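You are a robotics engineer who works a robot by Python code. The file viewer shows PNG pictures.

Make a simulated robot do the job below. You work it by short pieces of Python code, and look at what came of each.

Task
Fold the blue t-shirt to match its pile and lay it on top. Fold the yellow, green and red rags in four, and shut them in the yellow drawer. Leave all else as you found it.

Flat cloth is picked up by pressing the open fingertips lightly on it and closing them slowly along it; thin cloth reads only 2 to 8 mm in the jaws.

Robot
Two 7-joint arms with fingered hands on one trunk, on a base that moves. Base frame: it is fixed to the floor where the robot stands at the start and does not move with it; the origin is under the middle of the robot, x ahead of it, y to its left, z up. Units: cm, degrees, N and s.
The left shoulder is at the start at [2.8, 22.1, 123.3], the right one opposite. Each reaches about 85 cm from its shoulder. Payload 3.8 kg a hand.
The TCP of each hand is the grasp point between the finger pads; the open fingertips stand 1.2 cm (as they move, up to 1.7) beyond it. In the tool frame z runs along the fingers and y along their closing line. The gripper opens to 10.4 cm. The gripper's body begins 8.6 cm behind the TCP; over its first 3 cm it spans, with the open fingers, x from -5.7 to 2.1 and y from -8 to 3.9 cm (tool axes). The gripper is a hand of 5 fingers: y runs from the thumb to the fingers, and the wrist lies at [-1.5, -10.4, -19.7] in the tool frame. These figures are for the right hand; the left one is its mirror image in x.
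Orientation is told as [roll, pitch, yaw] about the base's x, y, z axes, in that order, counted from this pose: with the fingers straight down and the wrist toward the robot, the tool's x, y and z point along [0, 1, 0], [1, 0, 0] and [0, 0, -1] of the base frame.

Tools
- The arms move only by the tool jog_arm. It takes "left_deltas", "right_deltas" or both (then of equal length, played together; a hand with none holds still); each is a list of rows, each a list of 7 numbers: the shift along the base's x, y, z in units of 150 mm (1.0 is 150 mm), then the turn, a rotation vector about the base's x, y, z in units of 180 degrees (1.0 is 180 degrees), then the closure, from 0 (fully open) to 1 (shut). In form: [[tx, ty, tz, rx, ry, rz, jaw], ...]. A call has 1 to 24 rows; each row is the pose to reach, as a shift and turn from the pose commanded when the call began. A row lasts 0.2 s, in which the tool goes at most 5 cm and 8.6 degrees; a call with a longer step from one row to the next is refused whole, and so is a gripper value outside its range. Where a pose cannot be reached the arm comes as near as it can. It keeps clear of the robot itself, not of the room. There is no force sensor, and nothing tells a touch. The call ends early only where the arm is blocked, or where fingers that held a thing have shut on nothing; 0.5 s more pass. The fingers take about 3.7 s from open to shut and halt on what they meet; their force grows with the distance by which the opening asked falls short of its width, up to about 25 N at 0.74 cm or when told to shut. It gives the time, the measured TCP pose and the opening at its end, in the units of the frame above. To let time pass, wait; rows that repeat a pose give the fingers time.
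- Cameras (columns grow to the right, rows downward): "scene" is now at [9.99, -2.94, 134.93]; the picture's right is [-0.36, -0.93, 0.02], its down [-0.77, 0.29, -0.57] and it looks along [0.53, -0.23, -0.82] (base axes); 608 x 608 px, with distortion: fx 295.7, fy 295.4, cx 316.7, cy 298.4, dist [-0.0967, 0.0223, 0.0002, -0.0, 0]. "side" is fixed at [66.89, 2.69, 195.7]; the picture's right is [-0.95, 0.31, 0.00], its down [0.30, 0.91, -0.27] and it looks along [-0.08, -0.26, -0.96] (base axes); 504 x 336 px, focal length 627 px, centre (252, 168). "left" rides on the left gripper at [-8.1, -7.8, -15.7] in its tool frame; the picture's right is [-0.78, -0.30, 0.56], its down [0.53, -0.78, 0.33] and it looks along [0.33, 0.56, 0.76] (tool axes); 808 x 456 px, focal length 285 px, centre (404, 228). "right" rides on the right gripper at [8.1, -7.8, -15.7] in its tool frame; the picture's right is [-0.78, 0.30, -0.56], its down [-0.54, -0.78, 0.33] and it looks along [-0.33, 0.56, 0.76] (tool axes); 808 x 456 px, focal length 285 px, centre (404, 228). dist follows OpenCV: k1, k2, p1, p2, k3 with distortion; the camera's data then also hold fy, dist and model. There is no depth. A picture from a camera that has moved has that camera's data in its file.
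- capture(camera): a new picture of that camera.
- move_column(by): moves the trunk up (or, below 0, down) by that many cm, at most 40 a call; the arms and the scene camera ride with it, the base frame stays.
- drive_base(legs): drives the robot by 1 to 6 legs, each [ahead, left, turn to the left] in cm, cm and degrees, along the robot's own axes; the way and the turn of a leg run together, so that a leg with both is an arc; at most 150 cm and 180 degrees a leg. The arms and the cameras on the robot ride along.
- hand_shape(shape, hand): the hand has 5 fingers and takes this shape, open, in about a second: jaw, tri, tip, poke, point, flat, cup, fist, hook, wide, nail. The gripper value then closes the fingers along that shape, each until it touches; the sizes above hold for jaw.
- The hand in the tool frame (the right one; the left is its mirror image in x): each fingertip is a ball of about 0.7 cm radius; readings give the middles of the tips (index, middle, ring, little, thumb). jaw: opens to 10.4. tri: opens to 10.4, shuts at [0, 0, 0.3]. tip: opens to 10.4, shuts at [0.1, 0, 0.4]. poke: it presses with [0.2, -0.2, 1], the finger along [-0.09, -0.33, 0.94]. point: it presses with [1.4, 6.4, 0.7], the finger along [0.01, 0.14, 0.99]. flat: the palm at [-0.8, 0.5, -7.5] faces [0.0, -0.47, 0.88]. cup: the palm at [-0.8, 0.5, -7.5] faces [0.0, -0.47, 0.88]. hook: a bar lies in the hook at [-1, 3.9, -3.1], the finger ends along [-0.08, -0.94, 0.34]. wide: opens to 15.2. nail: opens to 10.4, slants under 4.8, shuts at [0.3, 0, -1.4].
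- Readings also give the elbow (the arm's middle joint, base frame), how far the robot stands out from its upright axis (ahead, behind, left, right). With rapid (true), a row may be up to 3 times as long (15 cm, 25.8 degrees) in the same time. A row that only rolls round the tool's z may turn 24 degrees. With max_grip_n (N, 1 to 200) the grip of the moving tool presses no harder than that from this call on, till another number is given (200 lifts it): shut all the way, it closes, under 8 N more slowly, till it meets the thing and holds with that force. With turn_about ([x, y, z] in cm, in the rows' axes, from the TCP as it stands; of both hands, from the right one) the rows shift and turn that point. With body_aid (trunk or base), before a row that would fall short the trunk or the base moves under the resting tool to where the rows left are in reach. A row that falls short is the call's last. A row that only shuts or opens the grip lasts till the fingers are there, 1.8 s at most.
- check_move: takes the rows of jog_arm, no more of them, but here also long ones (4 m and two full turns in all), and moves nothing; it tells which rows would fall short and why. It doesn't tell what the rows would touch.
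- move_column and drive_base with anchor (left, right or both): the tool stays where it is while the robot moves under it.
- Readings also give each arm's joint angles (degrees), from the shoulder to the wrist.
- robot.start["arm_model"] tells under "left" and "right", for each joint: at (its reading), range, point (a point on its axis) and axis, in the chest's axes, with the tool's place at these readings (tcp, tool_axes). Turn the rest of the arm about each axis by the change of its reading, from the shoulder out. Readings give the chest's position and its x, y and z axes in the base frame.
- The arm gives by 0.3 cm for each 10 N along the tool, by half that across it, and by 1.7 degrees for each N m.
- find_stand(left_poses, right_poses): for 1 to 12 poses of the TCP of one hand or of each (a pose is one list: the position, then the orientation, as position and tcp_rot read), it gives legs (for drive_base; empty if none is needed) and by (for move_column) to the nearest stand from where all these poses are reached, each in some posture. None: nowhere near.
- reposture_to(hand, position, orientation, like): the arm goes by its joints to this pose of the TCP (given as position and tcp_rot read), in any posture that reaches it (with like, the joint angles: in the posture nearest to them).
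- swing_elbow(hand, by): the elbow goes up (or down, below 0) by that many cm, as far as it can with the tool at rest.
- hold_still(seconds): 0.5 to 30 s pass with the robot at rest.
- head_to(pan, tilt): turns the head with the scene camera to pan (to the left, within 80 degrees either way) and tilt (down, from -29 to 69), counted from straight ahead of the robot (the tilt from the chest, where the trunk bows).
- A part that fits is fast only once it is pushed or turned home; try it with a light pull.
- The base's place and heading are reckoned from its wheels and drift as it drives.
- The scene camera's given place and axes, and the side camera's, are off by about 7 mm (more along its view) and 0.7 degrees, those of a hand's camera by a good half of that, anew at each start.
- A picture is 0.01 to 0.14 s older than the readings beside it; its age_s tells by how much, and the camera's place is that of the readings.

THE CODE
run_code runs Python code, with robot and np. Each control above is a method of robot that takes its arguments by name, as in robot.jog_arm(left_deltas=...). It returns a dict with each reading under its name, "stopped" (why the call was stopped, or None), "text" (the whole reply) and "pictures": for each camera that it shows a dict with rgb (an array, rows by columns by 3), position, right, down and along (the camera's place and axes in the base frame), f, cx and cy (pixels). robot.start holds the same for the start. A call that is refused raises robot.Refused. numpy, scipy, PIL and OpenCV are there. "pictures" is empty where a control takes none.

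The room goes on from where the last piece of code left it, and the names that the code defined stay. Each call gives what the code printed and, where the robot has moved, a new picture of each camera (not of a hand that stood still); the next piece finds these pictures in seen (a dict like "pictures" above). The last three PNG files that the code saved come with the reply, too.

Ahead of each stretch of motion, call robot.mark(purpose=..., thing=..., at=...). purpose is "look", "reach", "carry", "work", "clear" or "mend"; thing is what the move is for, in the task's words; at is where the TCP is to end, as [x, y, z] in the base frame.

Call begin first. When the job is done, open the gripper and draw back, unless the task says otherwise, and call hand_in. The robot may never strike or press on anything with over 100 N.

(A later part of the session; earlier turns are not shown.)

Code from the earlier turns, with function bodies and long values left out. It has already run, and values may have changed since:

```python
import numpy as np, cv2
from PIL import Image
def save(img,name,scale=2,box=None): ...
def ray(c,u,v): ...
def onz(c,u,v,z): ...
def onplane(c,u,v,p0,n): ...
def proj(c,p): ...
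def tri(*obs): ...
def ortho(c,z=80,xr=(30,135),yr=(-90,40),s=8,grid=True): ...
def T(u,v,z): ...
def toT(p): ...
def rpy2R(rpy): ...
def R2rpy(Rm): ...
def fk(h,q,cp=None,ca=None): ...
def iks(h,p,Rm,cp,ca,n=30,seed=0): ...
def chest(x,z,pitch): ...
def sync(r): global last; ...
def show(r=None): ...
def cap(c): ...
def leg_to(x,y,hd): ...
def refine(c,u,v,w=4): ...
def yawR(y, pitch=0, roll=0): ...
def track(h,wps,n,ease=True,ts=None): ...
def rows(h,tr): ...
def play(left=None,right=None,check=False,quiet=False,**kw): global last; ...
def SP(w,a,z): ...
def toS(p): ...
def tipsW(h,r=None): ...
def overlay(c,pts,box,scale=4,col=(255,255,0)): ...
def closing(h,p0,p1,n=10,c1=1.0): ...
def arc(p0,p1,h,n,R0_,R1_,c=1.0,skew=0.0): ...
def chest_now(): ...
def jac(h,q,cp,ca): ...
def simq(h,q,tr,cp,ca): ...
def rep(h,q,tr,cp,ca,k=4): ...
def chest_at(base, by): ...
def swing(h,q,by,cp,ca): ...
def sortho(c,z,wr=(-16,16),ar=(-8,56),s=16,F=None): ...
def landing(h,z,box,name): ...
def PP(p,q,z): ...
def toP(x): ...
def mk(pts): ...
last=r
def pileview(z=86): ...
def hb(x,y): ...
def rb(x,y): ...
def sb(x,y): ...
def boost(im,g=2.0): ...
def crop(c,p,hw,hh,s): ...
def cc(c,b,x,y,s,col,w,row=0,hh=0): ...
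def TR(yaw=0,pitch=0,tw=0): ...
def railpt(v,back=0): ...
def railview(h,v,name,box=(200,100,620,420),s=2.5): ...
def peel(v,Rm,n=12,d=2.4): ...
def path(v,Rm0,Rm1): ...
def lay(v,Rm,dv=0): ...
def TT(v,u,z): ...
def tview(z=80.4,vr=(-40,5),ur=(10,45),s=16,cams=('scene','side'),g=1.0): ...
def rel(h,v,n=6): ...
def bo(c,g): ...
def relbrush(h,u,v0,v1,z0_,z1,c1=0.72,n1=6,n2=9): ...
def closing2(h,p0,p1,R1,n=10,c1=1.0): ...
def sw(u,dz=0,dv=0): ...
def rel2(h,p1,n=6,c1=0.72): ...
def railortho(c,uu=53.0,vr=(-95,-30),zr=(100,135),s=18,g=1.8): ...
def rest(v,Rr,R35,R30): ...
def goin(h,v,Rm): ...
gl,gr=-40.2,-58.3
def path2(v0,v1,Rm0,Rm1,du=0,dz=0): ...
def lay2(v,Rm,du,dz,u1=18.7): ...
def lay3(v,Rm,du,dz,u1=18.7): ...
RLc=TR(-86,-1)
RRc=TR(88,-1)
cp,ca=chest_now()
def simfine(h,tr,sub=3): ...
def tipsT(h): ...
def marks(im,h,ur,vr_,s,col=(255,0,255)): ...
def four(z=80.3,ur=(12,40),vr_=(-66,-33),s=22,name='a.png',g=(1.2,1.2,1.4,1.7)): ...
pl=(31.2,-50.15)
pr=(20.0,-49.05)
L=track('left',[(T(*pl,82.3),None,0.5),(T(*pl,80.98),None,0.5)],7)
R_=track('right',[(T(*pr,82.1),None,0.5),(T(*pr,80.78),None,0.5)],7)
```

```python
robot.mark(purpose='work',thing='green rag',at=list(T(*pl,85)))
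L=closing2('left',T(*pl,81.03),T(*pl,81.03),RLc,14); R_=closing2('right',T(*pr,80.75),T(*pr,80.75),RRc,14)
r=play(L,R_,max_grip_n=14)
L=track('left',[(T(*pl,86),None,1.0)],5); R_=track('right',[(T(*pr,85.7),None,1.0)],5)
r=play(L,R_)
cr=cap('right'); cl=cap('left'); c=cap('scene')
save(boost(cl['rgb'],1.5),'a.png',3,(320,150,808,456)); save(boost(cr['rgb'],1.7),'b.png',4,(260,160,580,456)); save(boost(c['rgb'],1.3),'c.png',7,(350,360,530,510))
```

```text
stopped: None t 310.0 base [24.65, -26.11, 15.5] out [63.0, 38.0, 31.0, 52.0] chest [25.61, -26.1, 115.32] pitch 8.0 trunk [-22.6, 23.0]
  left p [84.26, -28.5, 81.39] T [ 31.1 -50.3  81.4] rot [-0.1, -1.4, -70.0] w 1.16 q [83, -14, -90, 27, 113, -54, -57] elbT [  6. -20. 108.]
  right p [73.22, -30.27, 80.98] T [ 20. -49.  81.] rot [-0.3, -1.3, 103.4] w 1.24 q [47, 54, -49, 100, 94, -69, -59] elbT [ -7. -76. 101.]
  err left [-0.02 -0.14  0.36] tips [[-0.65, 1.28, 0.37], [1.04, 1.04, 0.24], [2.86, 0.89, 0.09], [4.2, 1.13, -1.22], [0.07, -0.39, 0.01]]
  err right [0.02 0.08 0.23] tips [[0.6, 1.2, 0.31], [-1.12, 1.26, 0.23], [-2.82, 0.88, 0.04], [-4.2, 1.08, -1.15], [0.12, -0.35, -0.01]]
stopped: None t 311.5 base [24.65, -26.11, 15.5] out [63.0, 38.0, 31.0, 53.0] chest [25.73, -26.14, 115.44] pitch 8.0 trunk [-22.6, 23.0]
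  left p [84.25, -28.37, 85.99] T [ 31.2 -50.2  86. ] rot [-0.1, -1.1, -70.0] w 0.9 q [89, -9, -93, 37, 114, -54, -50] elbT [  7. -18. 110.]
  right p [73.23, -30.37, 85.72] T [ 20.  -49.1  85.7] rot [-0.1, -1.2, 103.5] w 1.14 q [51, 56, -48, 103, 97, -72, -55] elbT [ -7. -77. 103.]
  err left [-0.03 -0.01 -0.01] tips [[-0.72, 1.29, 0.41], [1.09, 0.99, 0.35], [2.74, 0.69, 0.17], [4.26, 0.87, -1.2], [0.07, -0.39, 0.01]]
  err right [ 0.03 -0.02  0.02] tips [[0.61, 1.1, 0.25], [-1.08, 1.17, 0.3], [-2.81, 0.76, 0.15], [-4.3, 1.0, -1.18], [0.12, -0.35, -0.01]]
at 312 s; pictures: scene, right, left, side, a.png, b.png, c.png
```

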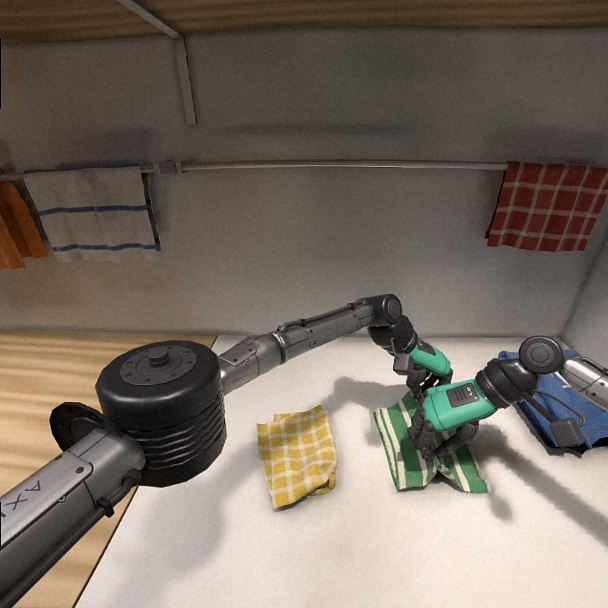

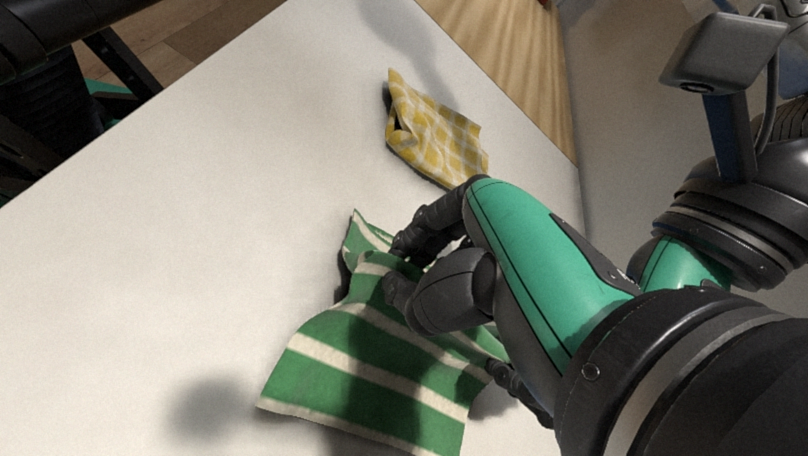

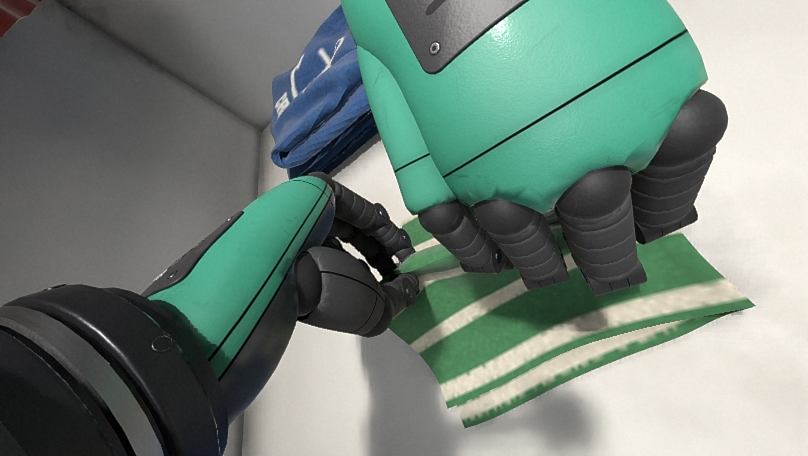

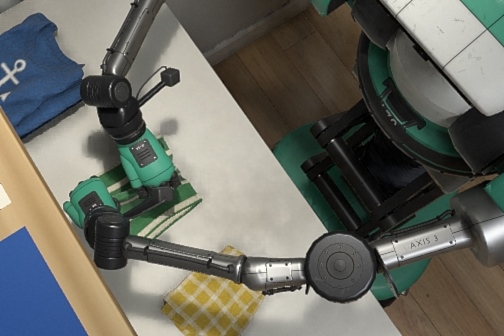

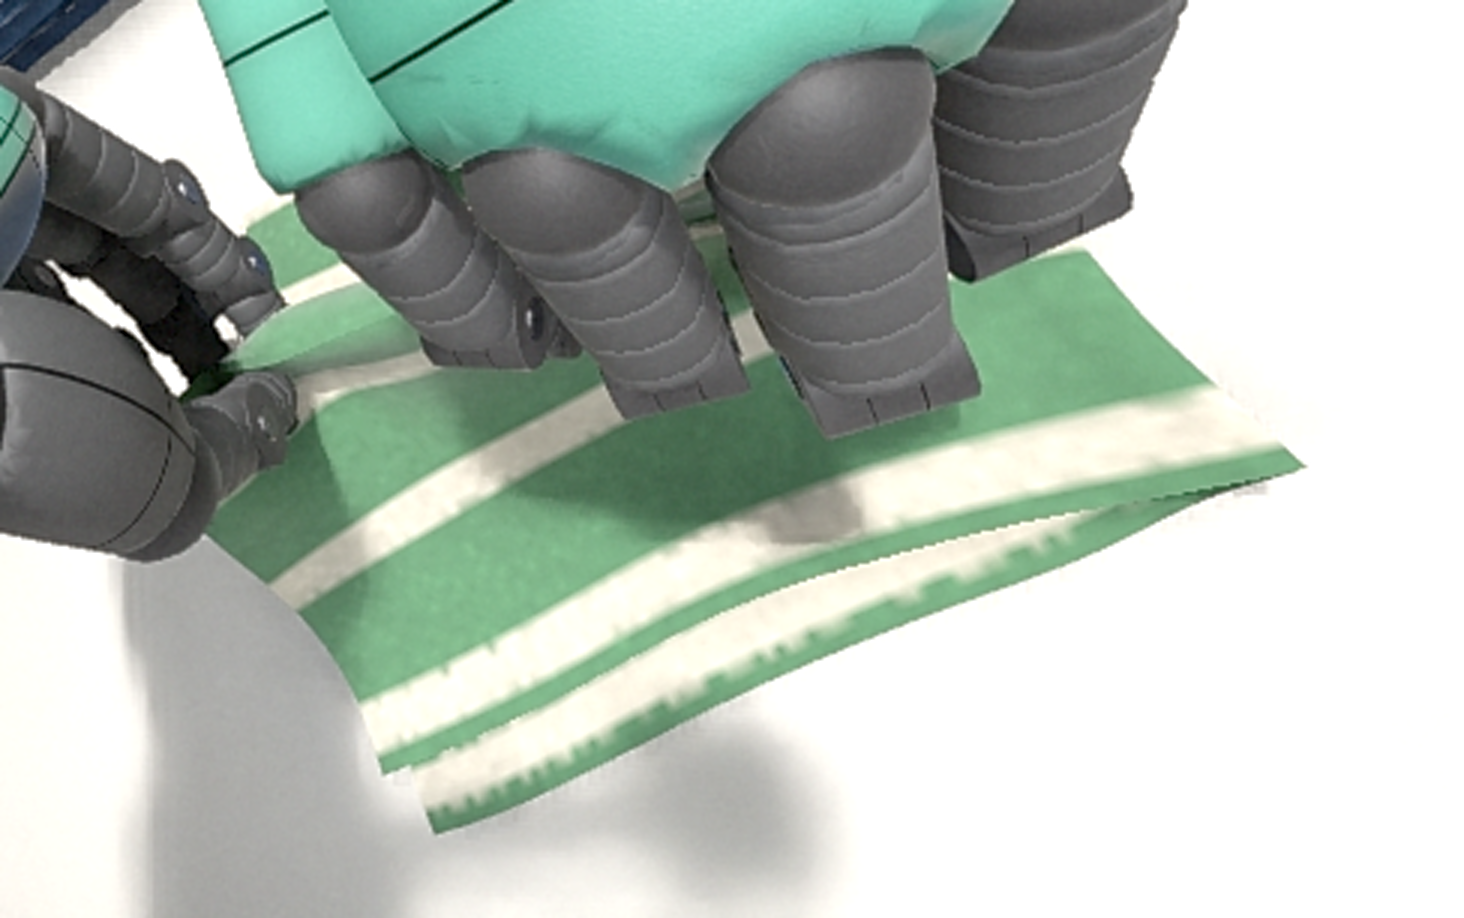

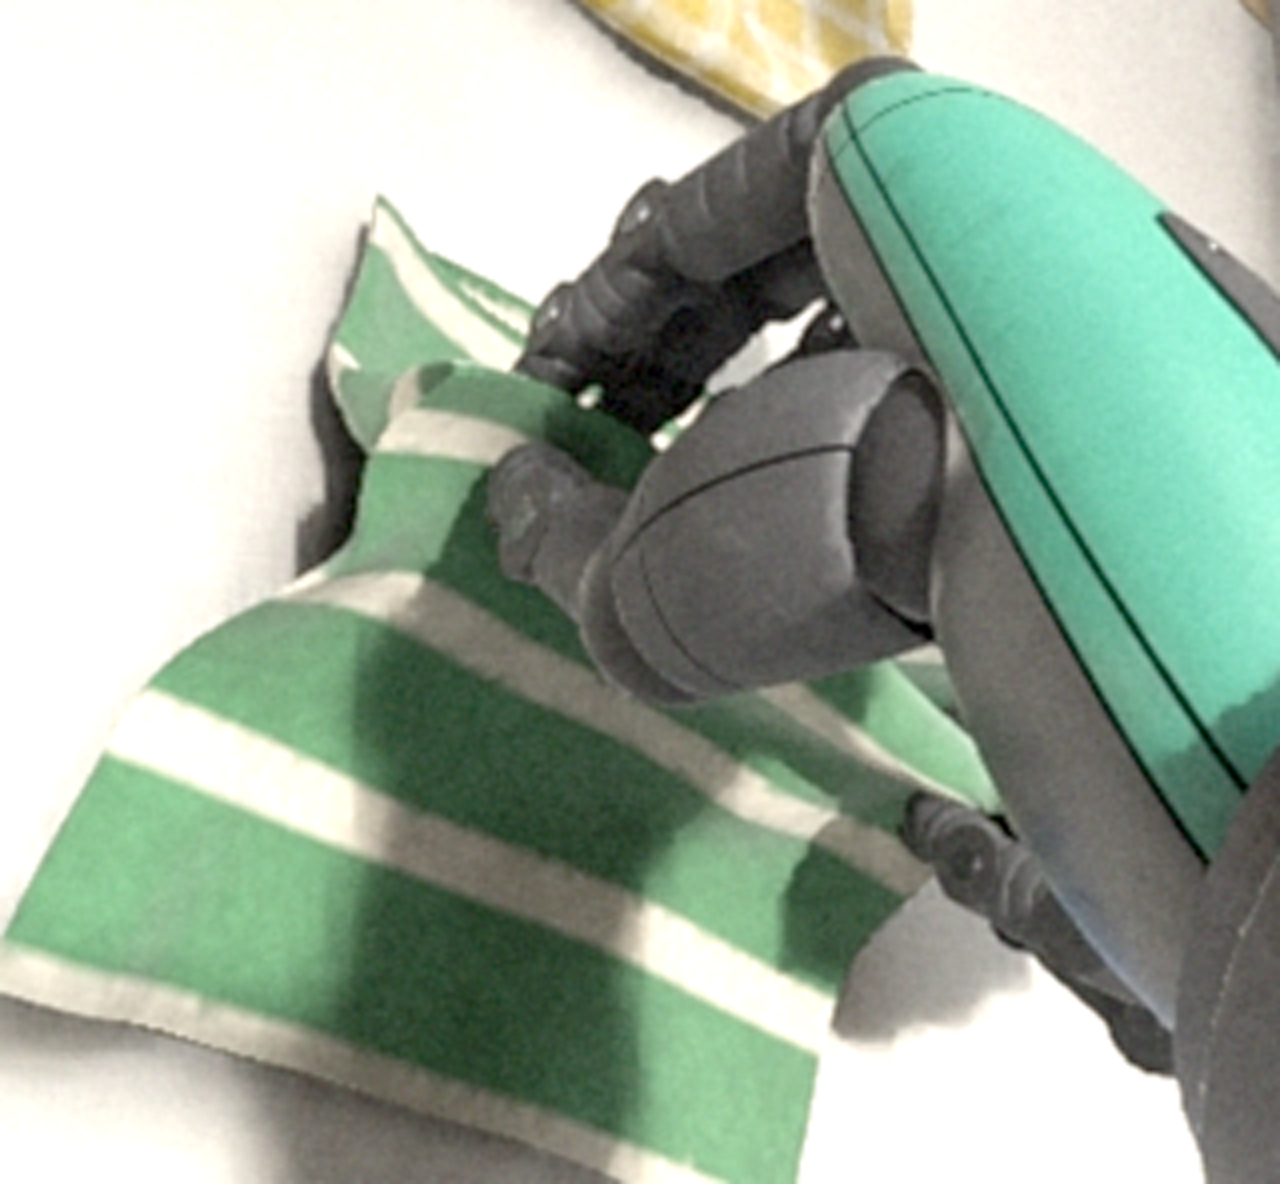

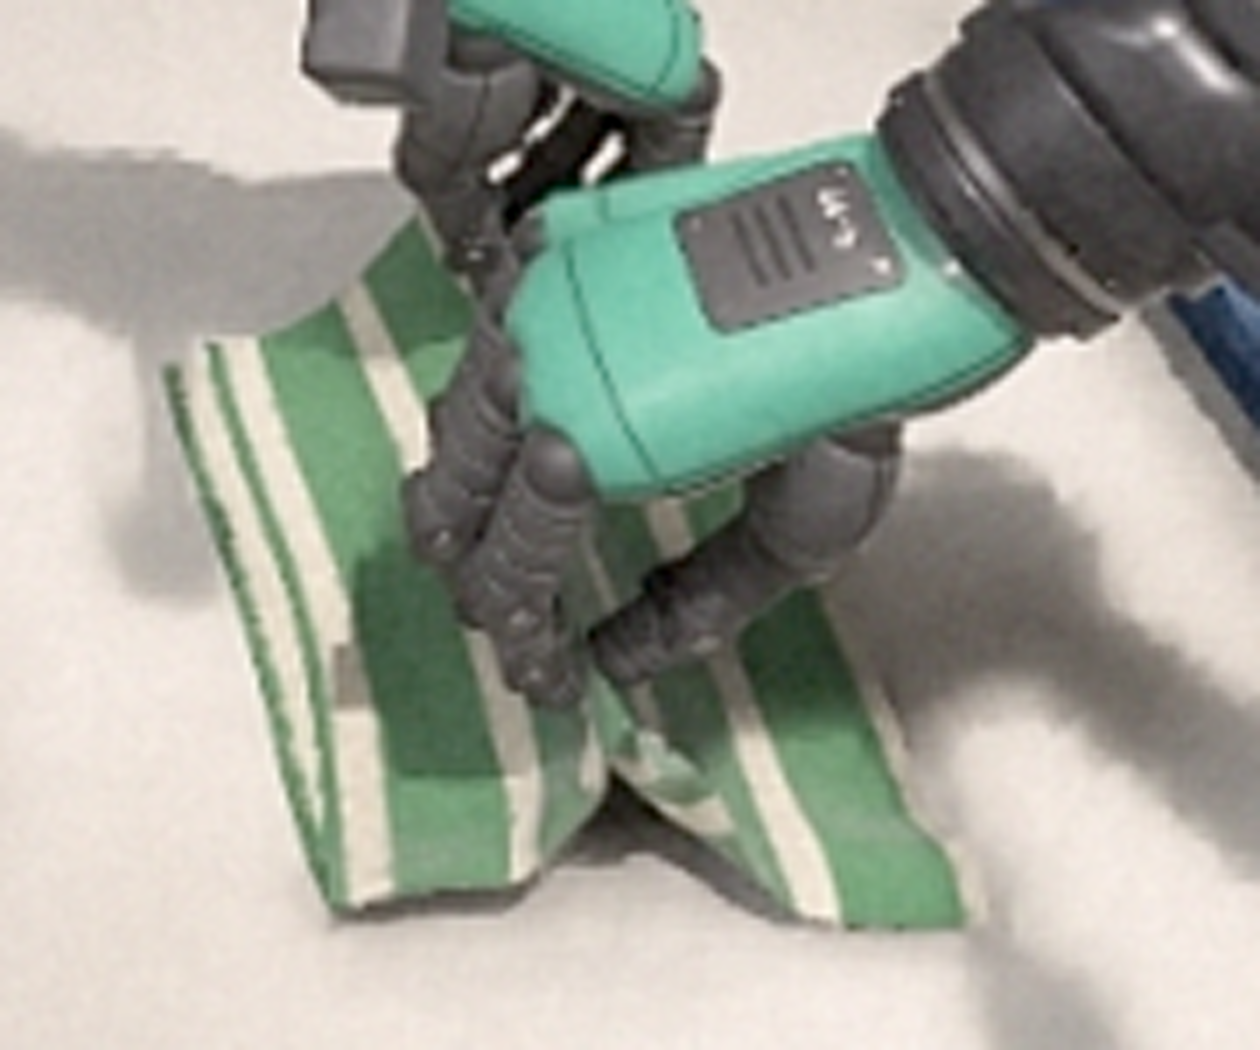

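```python
RL1=TR(-86,24); RR1=TR(88,-30)
du=-1.5
L=track('left',[(T(31.2,-49.5,93),None,1.0),(T(30.5,-40,96),TR(-86,3),1.0),(T(31.2+du,-14,96),TR(-86,12),1.0),(T(31.2+du,-1.0,94.3),RL1,1.0)],24)
R_=track('right',[(T(20,-48.4,92.7),None,1.0),(T(19.3,-38.9,95.7),TR(88,-5),1.0),(T(20+du,-12.9,95.7),TR(88,-20),1.0),(T(20+du,0.1,94.0),RR1,1.0)],24)
ql=rep('left',last['left_joint angles'],L,cp,ca,4); qr=rep('right',last['right_joint angles'],R_,cp,ca,4)
rep('left',ql,[(T(29.7,-8,88),RL1,1),(T(29.7,-15,82.7),RL1,1)],cp,ca,1); rep('right',qr,[(T(18.5,-7,88),RR1,1),(T(18.5,-14,82.5),RR1,1)],cp,ca,1)
play(L,R_,check=True)
```

```text
left 0 [91, -8, -93, 38, 115, -55, -49] elbT [  8. -17. 111.] wrT [ 32. -39. 107.] res 0.0
   left 4 [97, -4, -92, 46, 115, -59, -43] elbT [  8. -15. 114.] wrT [ 32. -38. 114.] res 0.0
   left 8 [101, 16, -93, 67, 114, -63, -40] elbT [  8.  -5. 116.] wrT [ 31. -28. 116.] res 0.0
   left 12 [103, 32, -94, 77, 114, -68, -45] elbT [  6.   3. 117.] wrT [ 31. -18. 117.] res 0.0
   left 16 [104, 44, -95, 80, 114, -74, -53] elbT [  2.   8. 117.] wrT [ 31.  -9. 117.] res 0.0
   left 20 [106, 50, -98, 78, 110, -80, -59] elbT [  1.  10. 117.] wrT [ 31.  -2. 117.] res 0.0
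   left 23 [106, 52, -99, 76, 107, -82, -63] elbT [ -0.  11. 117.] wrT [ 31.   1. 117.] res 0.0
   right 0 [53, 56, -48, 104, 98, -74, -53] elbT [ -7. -77. 103.] wrT [ 21. -60. 107.] res 0.0
   right 4 [59, 55, -45, 106, 100, -79, -47] elbT [ -5. -77. 105.] wrT [ 21. -59. 113.] res 0.0
   right 8 [64, 42, -50, 108, 94, -75, -34] elbT [ -1. -72. 103.] wrT [ 20. -49. 114.] res 0.0
   right 12 [65, 27, -55, 104, 86, -67, -27] elbT [  3. -66. 101.] wrT [ 20. -40. 113.] res 0.0
   right 16 [66, 12, -60, 93, 79, -58, -24] elbT [  5. -58. 101.] wrT [ 19. -30. 111.] res 0.0
   right 20 [65, -1, -62, 80, 76, -49, -28] elbT [  4. -51. 100.] wrT [ 19. -23. 108.] res 0.0
   right 23 [64, -9, -63, 70, 78, -44, -34] elbT [  4. -47. 100.] wrT [ 19. -19. 106.] res 0.0
   left 0 [100, 45, -101, 78, 105, -73, -56] elbT [  2.   9. 115.] wrT [ 31.  -6. 110.] res 0.0
   left 1 [96, 36, -103, 76, 102, -67, -49] elbT [  5.   5. 113.] wrT [ 31. -13. 105.] res 0.0
   right 0 [55, 3, -62, 80, 81, -43, -41] elbT [  2. -53.  96.] wrT [ 19. -26. 100.] res 0.0
   right 1 [48, 14, -60, 85, 88, -43, -53] elbT [ -1. -59.  93.] wrT [ 19. -33.  94.] res 0.0
every row is in reach
left fingertips at the last pose, as now bent (base frame): [[69.2, 17.3, 93.4], [70.8, 18.1, 93.6], [72.3, 18.9, 93.9], [73.9, 18.7, 95.0], [69.4, 18.9, 94.4]]
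right fingertips at the last pose, as now bent (base frame): [[57.5, 17.4, 94.3], [59.1, 17.9, 94.4], [60.9, 17.9, 94.4], [62.5, 17.8, 95.6], [58.3, 16.1, 93.9]]
at 312 s; pictures: scene, side
```

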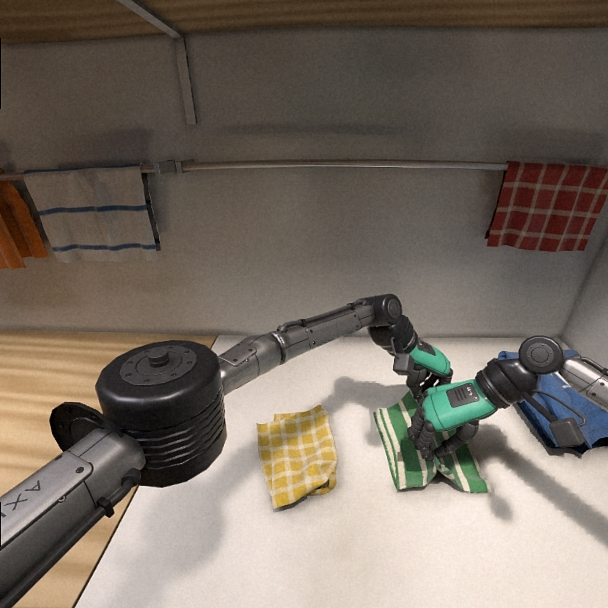

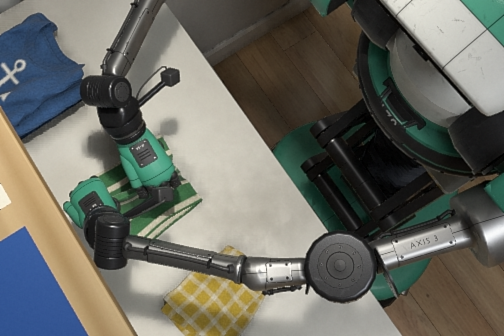

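```python
RL1=TR(-86,30)
L=track('left',[(T(31.2,-49.8,93),None,1.0),(T(30.5,-40,96.5),TR(-86,3),1.0),(T(31.2+du,-14,96),TR(-86,16),1.0),(T(31.2+du,-1.0,94.3),RL1,1.0)],24)
R_=track('right',[(T(20,-48.7,92.7),None,1.0),(T(19.3,-38.9,96.2),TR(88,-5),1.0),(T(20+du,-13.0,95.7),TR(88,-20),1.0),(T(20+du,-0.1,94.0),RR1,1.0)],24)
play(L,R_,check=True)
robot.mark(purpose='carry',thing='green rag',at=list(T(31.2+du,-1.0,94.3)))
r=play(L,R_)
cr=cap('right'); cl=cap('left'); c=cap('scene')
save(boost(cl['rgb'],1.5),'a.png',3,(320,150,808,456)); save(boost(cr['rgb'],1.7),'b.png',4,(230,160,550,420)); save(boost(c['rgb'],1.3),'c.png',6,(60,320,260,510))
```

```text
every row is in reach
left fingertips at the last pose, as now bent (base frame): [[69.1, 17.4, 93.3], [70.8, 18.2, 93.5], [72.3, 18.9, 93.8], [73.9, 18.6, 94.9], [69.4, 18.8, 94.5]]
right fingertips at the last pose, as now bent (base frame): [[57.6, 17.2, 94.3], [59.2, 17.7, 94.4], [60.9, 17.7, 94.4], [62.5, 17.6, 95.6], [58.4, 16.0, 93.9]]
stopped: None t 316.8 base [24.65, -26.11, 15.5] out [62.0, 38.0, 50.0, 33.0] chest [25.71, -26.11, 115.44] pitch 8.0 trunk [-22.6, 23.0]
  left p [69.46, 18.55, 94.27] T [29.7 -1.  94.3] rot [0.2, 29.9, -70.0] w 0.88 q [107, 50, -101, 77, 103, -84, -60] elbT [  1.  10. 118.]
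  right p [58.44, 16.34, 94.03] T [18.5 -0.1 94. ] rot [0.2, -30.1, 103.4] w 1.12 q [71, -6, -72, 71, 87, -37, -32] elbT [  5. -49. 102.]
  err left [ 0.01  0.03 -0.03] tips [[-0.72, 1.29, 0.41], [1.07, 0.95, 0.24], [2.74, 0.69, 0.17], [4.18, 0.81, -1.24], [0.07, -0.39, 0.01]]
  err right [ 0.01 -0.    0.03] tips [[0.56, 1.2, 0.3], [-1.08, 1.17, 0.3], [-2.81, 0.85, -0.02], [-4.3, 1.0, -1.18], [0.12, -0.35, -0.01]]
at 317 s; pictures: scene, right, left, side, a.png, b.png, c.png
```

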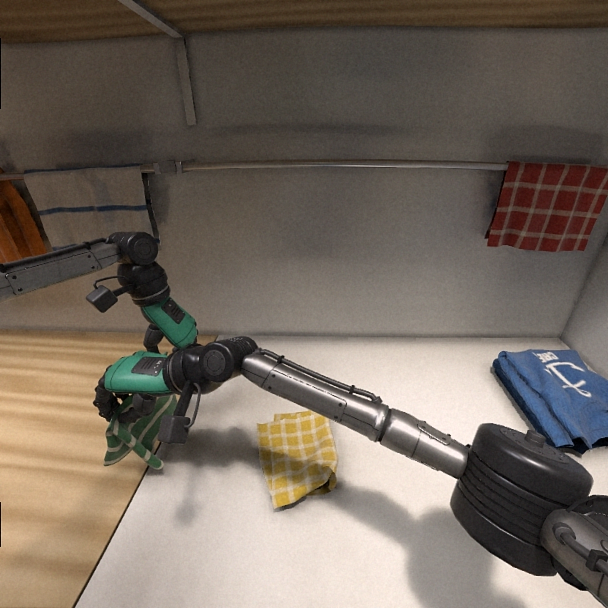

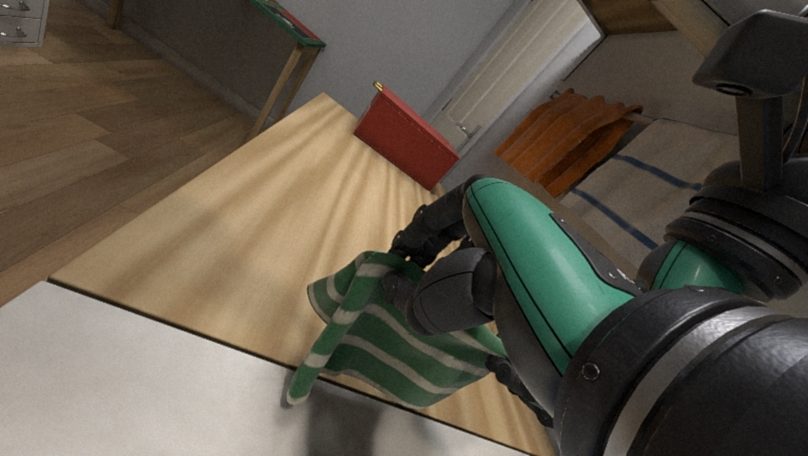

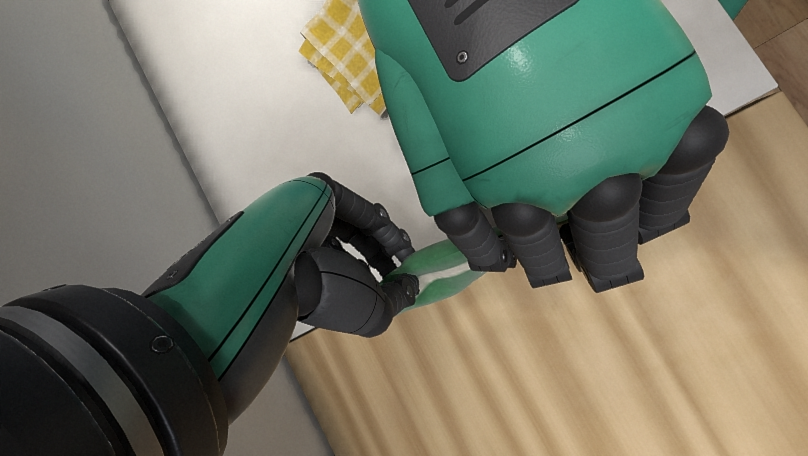

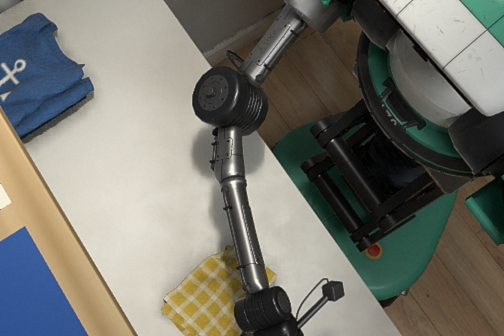

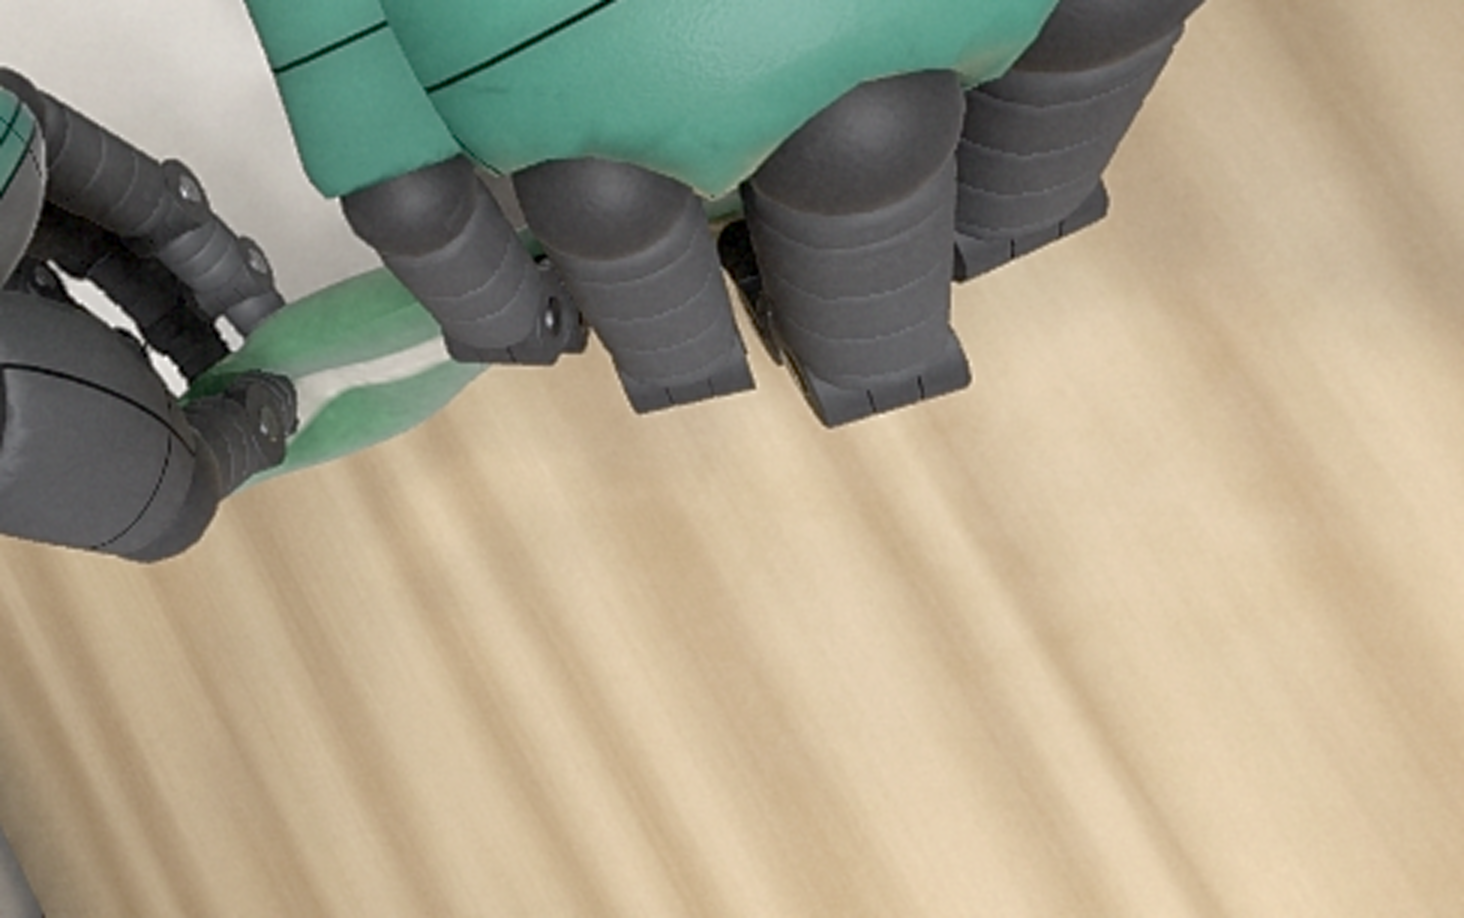

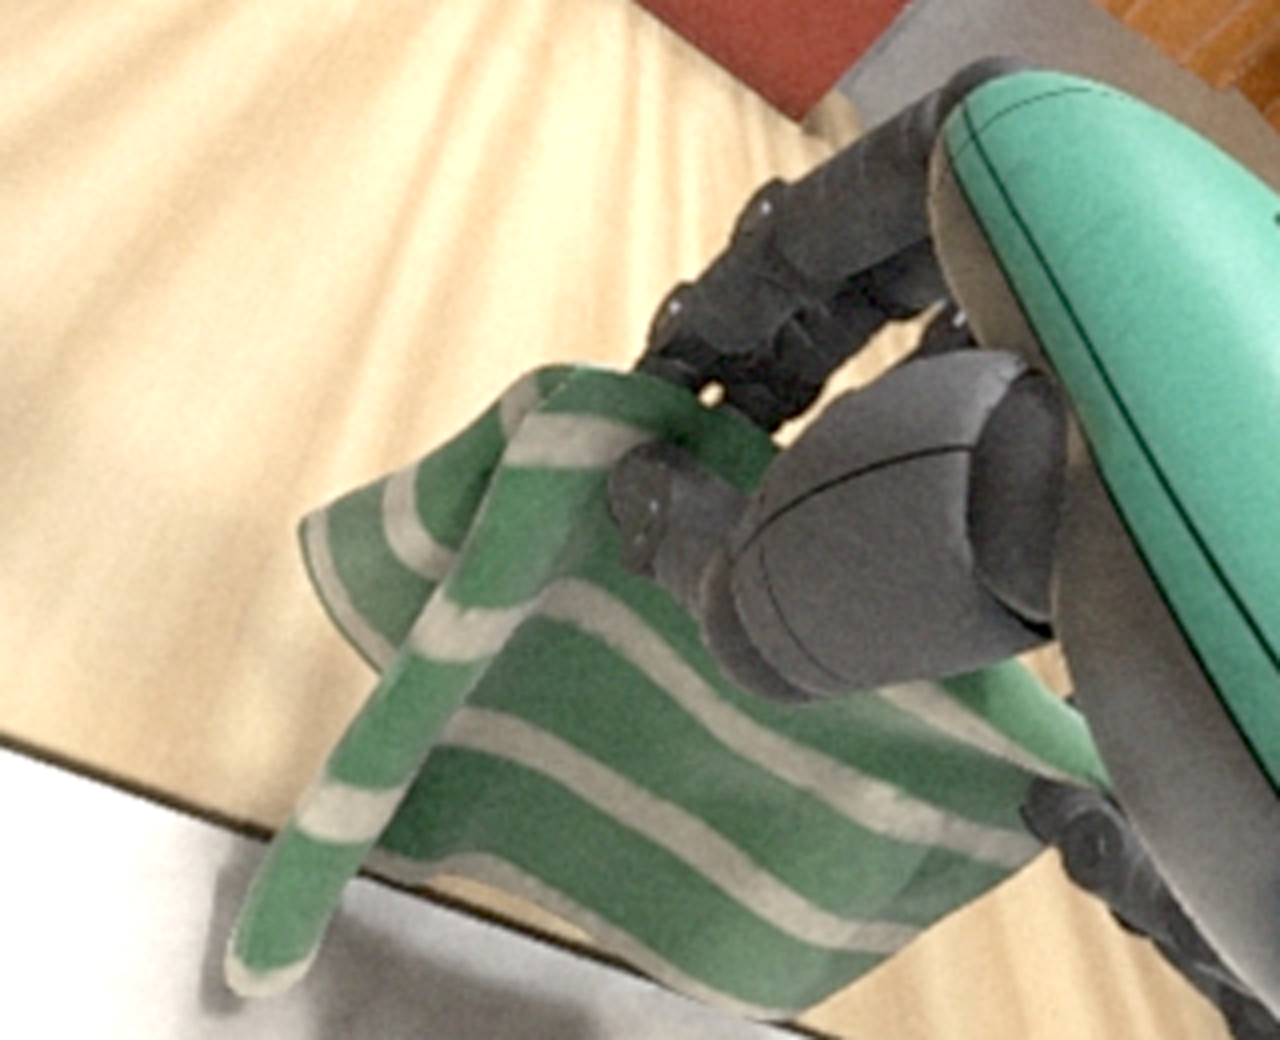

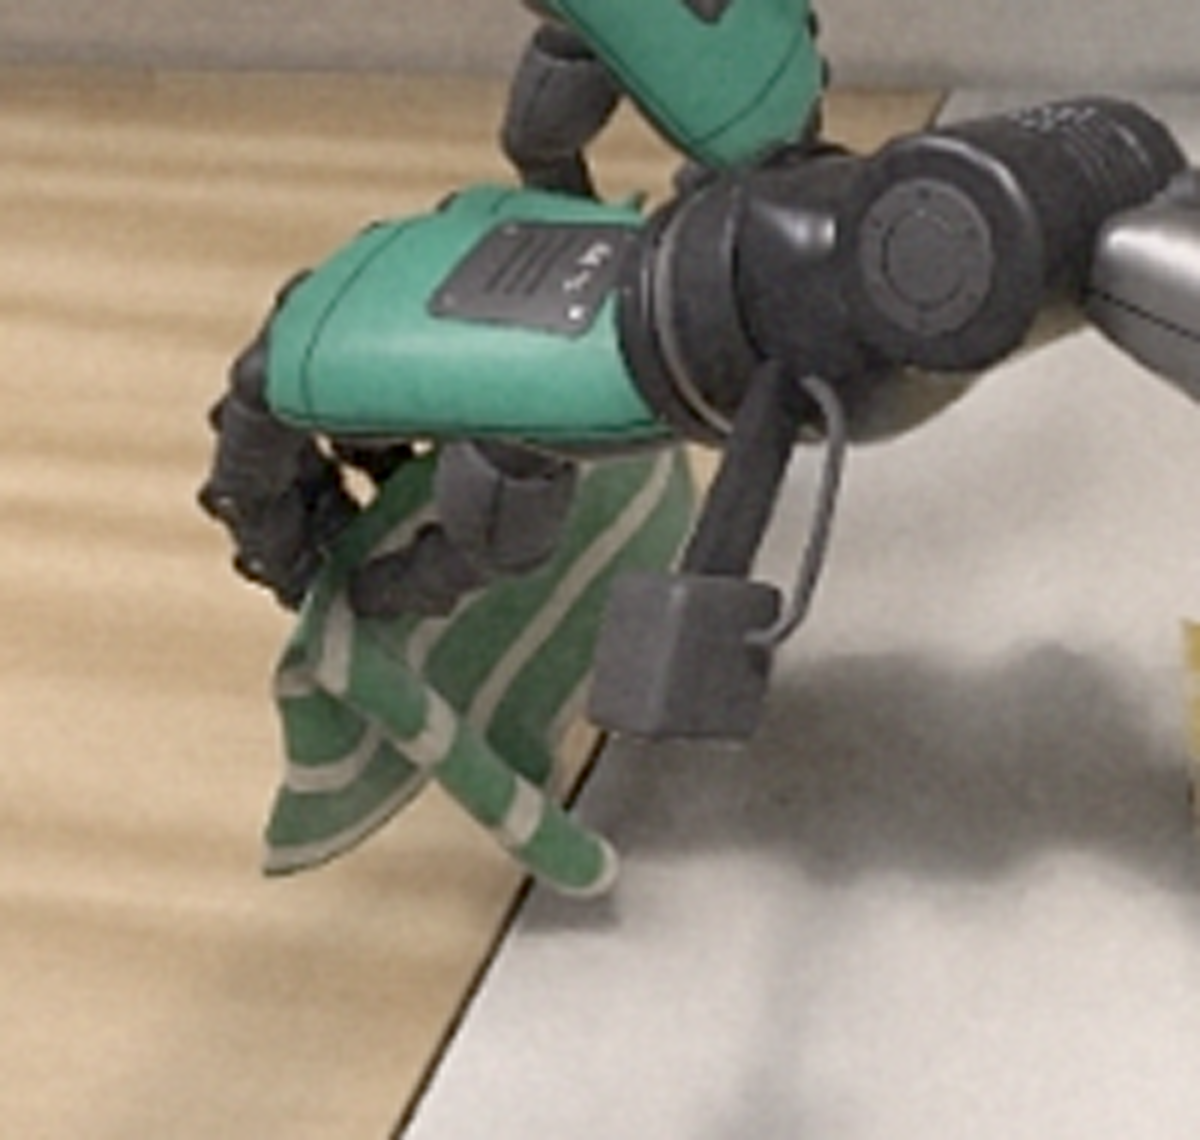

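```python
for nm,obs in [('Rnear',[(c,158.3,466.7),(cr,296+5,405)]),('Lnear',[(c,104.2,465.8),(cr,305.5+5,291)]),('Rfar',[(c,176,405),(cr,428+5,413)]),('topnear',[(c,60+320/6,320+590/6),(cr,230+560/4+5,160+368/4)])]:
    p=tri(*obs); print(nm,p,toT(p[0]).round(1))
print('shadow',toT(onz(c,60+575/6,320+915/6,80.1)).round(1))
```

```text
Rnear (array([60.3 , 17.2 , 76.63]), [0.31, 0.31]) [20.5  0.2 76.6]
Lnear (array([54.41, 21.73, 83.39]), [0.15, 0.15]) [16.1  6.2 83.4]
Rfar (array([66.08, 13.99, 88.95]), [0.12, 0.12]) [25.2 -4.4 89. ]
topnear (array([56.12, 15.19, 95.54]), [0.49, 0.49]) [16.  -0.6 95.5]
shadow [17.5 -1.6 80.1]
at 317 s; pictures: none, as the robot has not moved
```

```python
for zz in (82,83,84,85,86):
    print(zz,'R',toT(onz(c,158.3,466.7,zz)).round(1),toT(onz(cr,301,405,zz)).round(1),'L',toT(onz(c,104.2,465.8,zz)).round(1),toT(onz(cr,310.5,291,zz)).round(1),'Rfar',toT(onz(cr,433,413,zz)).round(1))
for zz in (93,94,95): print(zz,toT(onz(c,60+320/6,320+600/6,zz)).round(1),toT(onz(cr,230+560/4+5,160+368/4,zz)).round(1))
```

```text
82 R [17.5 -2.7 82. ] [18.5 -2.9 82. ] L [16.7  7.1 82. ] [16.6  7.8 82. ] Rfar [32.3 -0.  82. ]
83 R [17.  -3.2 83. ] [18.1 -3.5 83. ] L [16.2  6.3 83. ] [16.3  6.8 83. ] Rfar [31.3 -0.7 83. ]
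84 R [16.4 -3.8 84. ] [17.7 -4.  84. ] L [15.6  5.5 84. ] [16.   5.7 84. ] Rfar [30.3 -1.3 84. ]
85 R [15.9 -4.4 85. ] [17.3 -4.5 85. ] L [15.1  4.7 85. ] [15.7  4.7 85. ] Rfar [29.2 -2.  85. ]
86 R [15.3 -5.  86. ] [16.9 -5.  86. ] L [14.6  3.9 86. ] [15.4  3.7 86. ] Rfar [28.2 -2.6 86. ]
93 [18.1  1.8 93. ] [17.1  3.  93. ]
94 [17.4  0.9 94. ] [16.4  1.4 94. ]
95 [16.7  0.  95. ] [15.7 -0.2 95. ]
at 317 s; pictures: none, as the robot has not moved
```

```python
RR2=TR(88,-55); RL2=TR(-86,36)
L=track('left',[(T(29.8,-1.0,94.3),RL2,1.0)],4); R_=track('right',[(T(18.5,-0.3,94.4),RR2,1.0)],4)
rep('right',last['right_joint angles'],R_+[(T(18.5,-5,90),RR2,1)],cp,ca,3)
play(L,R_,check=True)
r=play(L,R_)
cr=cap('right'); cl=cap('left'); c=cap('scene')
save(boost(cr['rgb'],1.7),'b.png',4,(200,160,520,420)); save(boost(c['rgb'],1.3),'c.png',6,(60,320,260,510))
```

```text
right 0 [67, -4, -70, 72, 90, -34, -39] elbT [  5. -49. 101.] wrT [ 19. -20. 104.] res 0.0
   right 3 [48, -7, -55, 71, 108, -34, -75] elbT [ -1. -48.  94.] wrT [ 19. -22.  97.] res 0.0
   right 4 [42, -1, -52, 74, 111, -38, -82] elbT [ -3. -52.  92.] wrT [ 19. -27.  93.] res 0.0
every row is in reach
left fingertips at the last pose, as now bent (base frame): [[69.2, 17.5, 93.2], [70.8, 18.4, 93.5], [72.4, 19.0, 93.8], [74.0, 18.7, 94.8], [69.5, 18.9, 94.5]]
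right fingertips at the last pose, as now bent (base frame): [[57.6, 16.9, 95.3], [59.3, 17.3, 95.3], [61.1, 17.2, 95.1], [62.7, 16.7, 96.0], [58.4, 15.9, 94.1]]
stopped: None t 319.9 base [24.65, -26.11, 15.5] out [62.0, 38.0, 49.0, 33.0] chest [25.71, -26.1, 115.31] pitch 8.1 trunk [-22.6, 23.0]
  left p [69.51, 18.59, 94.31] T [29.8 -1.  94.3] rot [0.2, 36.1, -70.0] w 0.88 q [109, 47, -103, 77, 99, -86, -57] elbT [  1.   9. 118.]
  right p [58.5, 16.19, 94.38] T [18.5 -0.3 94.4] rot [0.1, -54.9, 103.6] w 1.12 q [54, -4, -62, 71, 119, -29, -79] elbT [  1. -50.  95.]
  err left [-0.04  0.04  0.01] tips [[-0.72, 1.29, 0.41], [1.07, 0.95, 0.24], [2.74, 0.69, 0.17], [4.18, 0.81, -1.24], [0.07, -0.39, 0.01]]
  err right [ 0.02  0.04 -0.02] tips [[0.56, 1.2, 0.3], [-1.08, 1.17, 0.3], [-2.81, 0.85, -0.02], [-4.3, 1.0, -1.18], [0.11, -0.21, -0.01]]
at 320 s; pictures: scene, right, left, side, b.png, c.png
```

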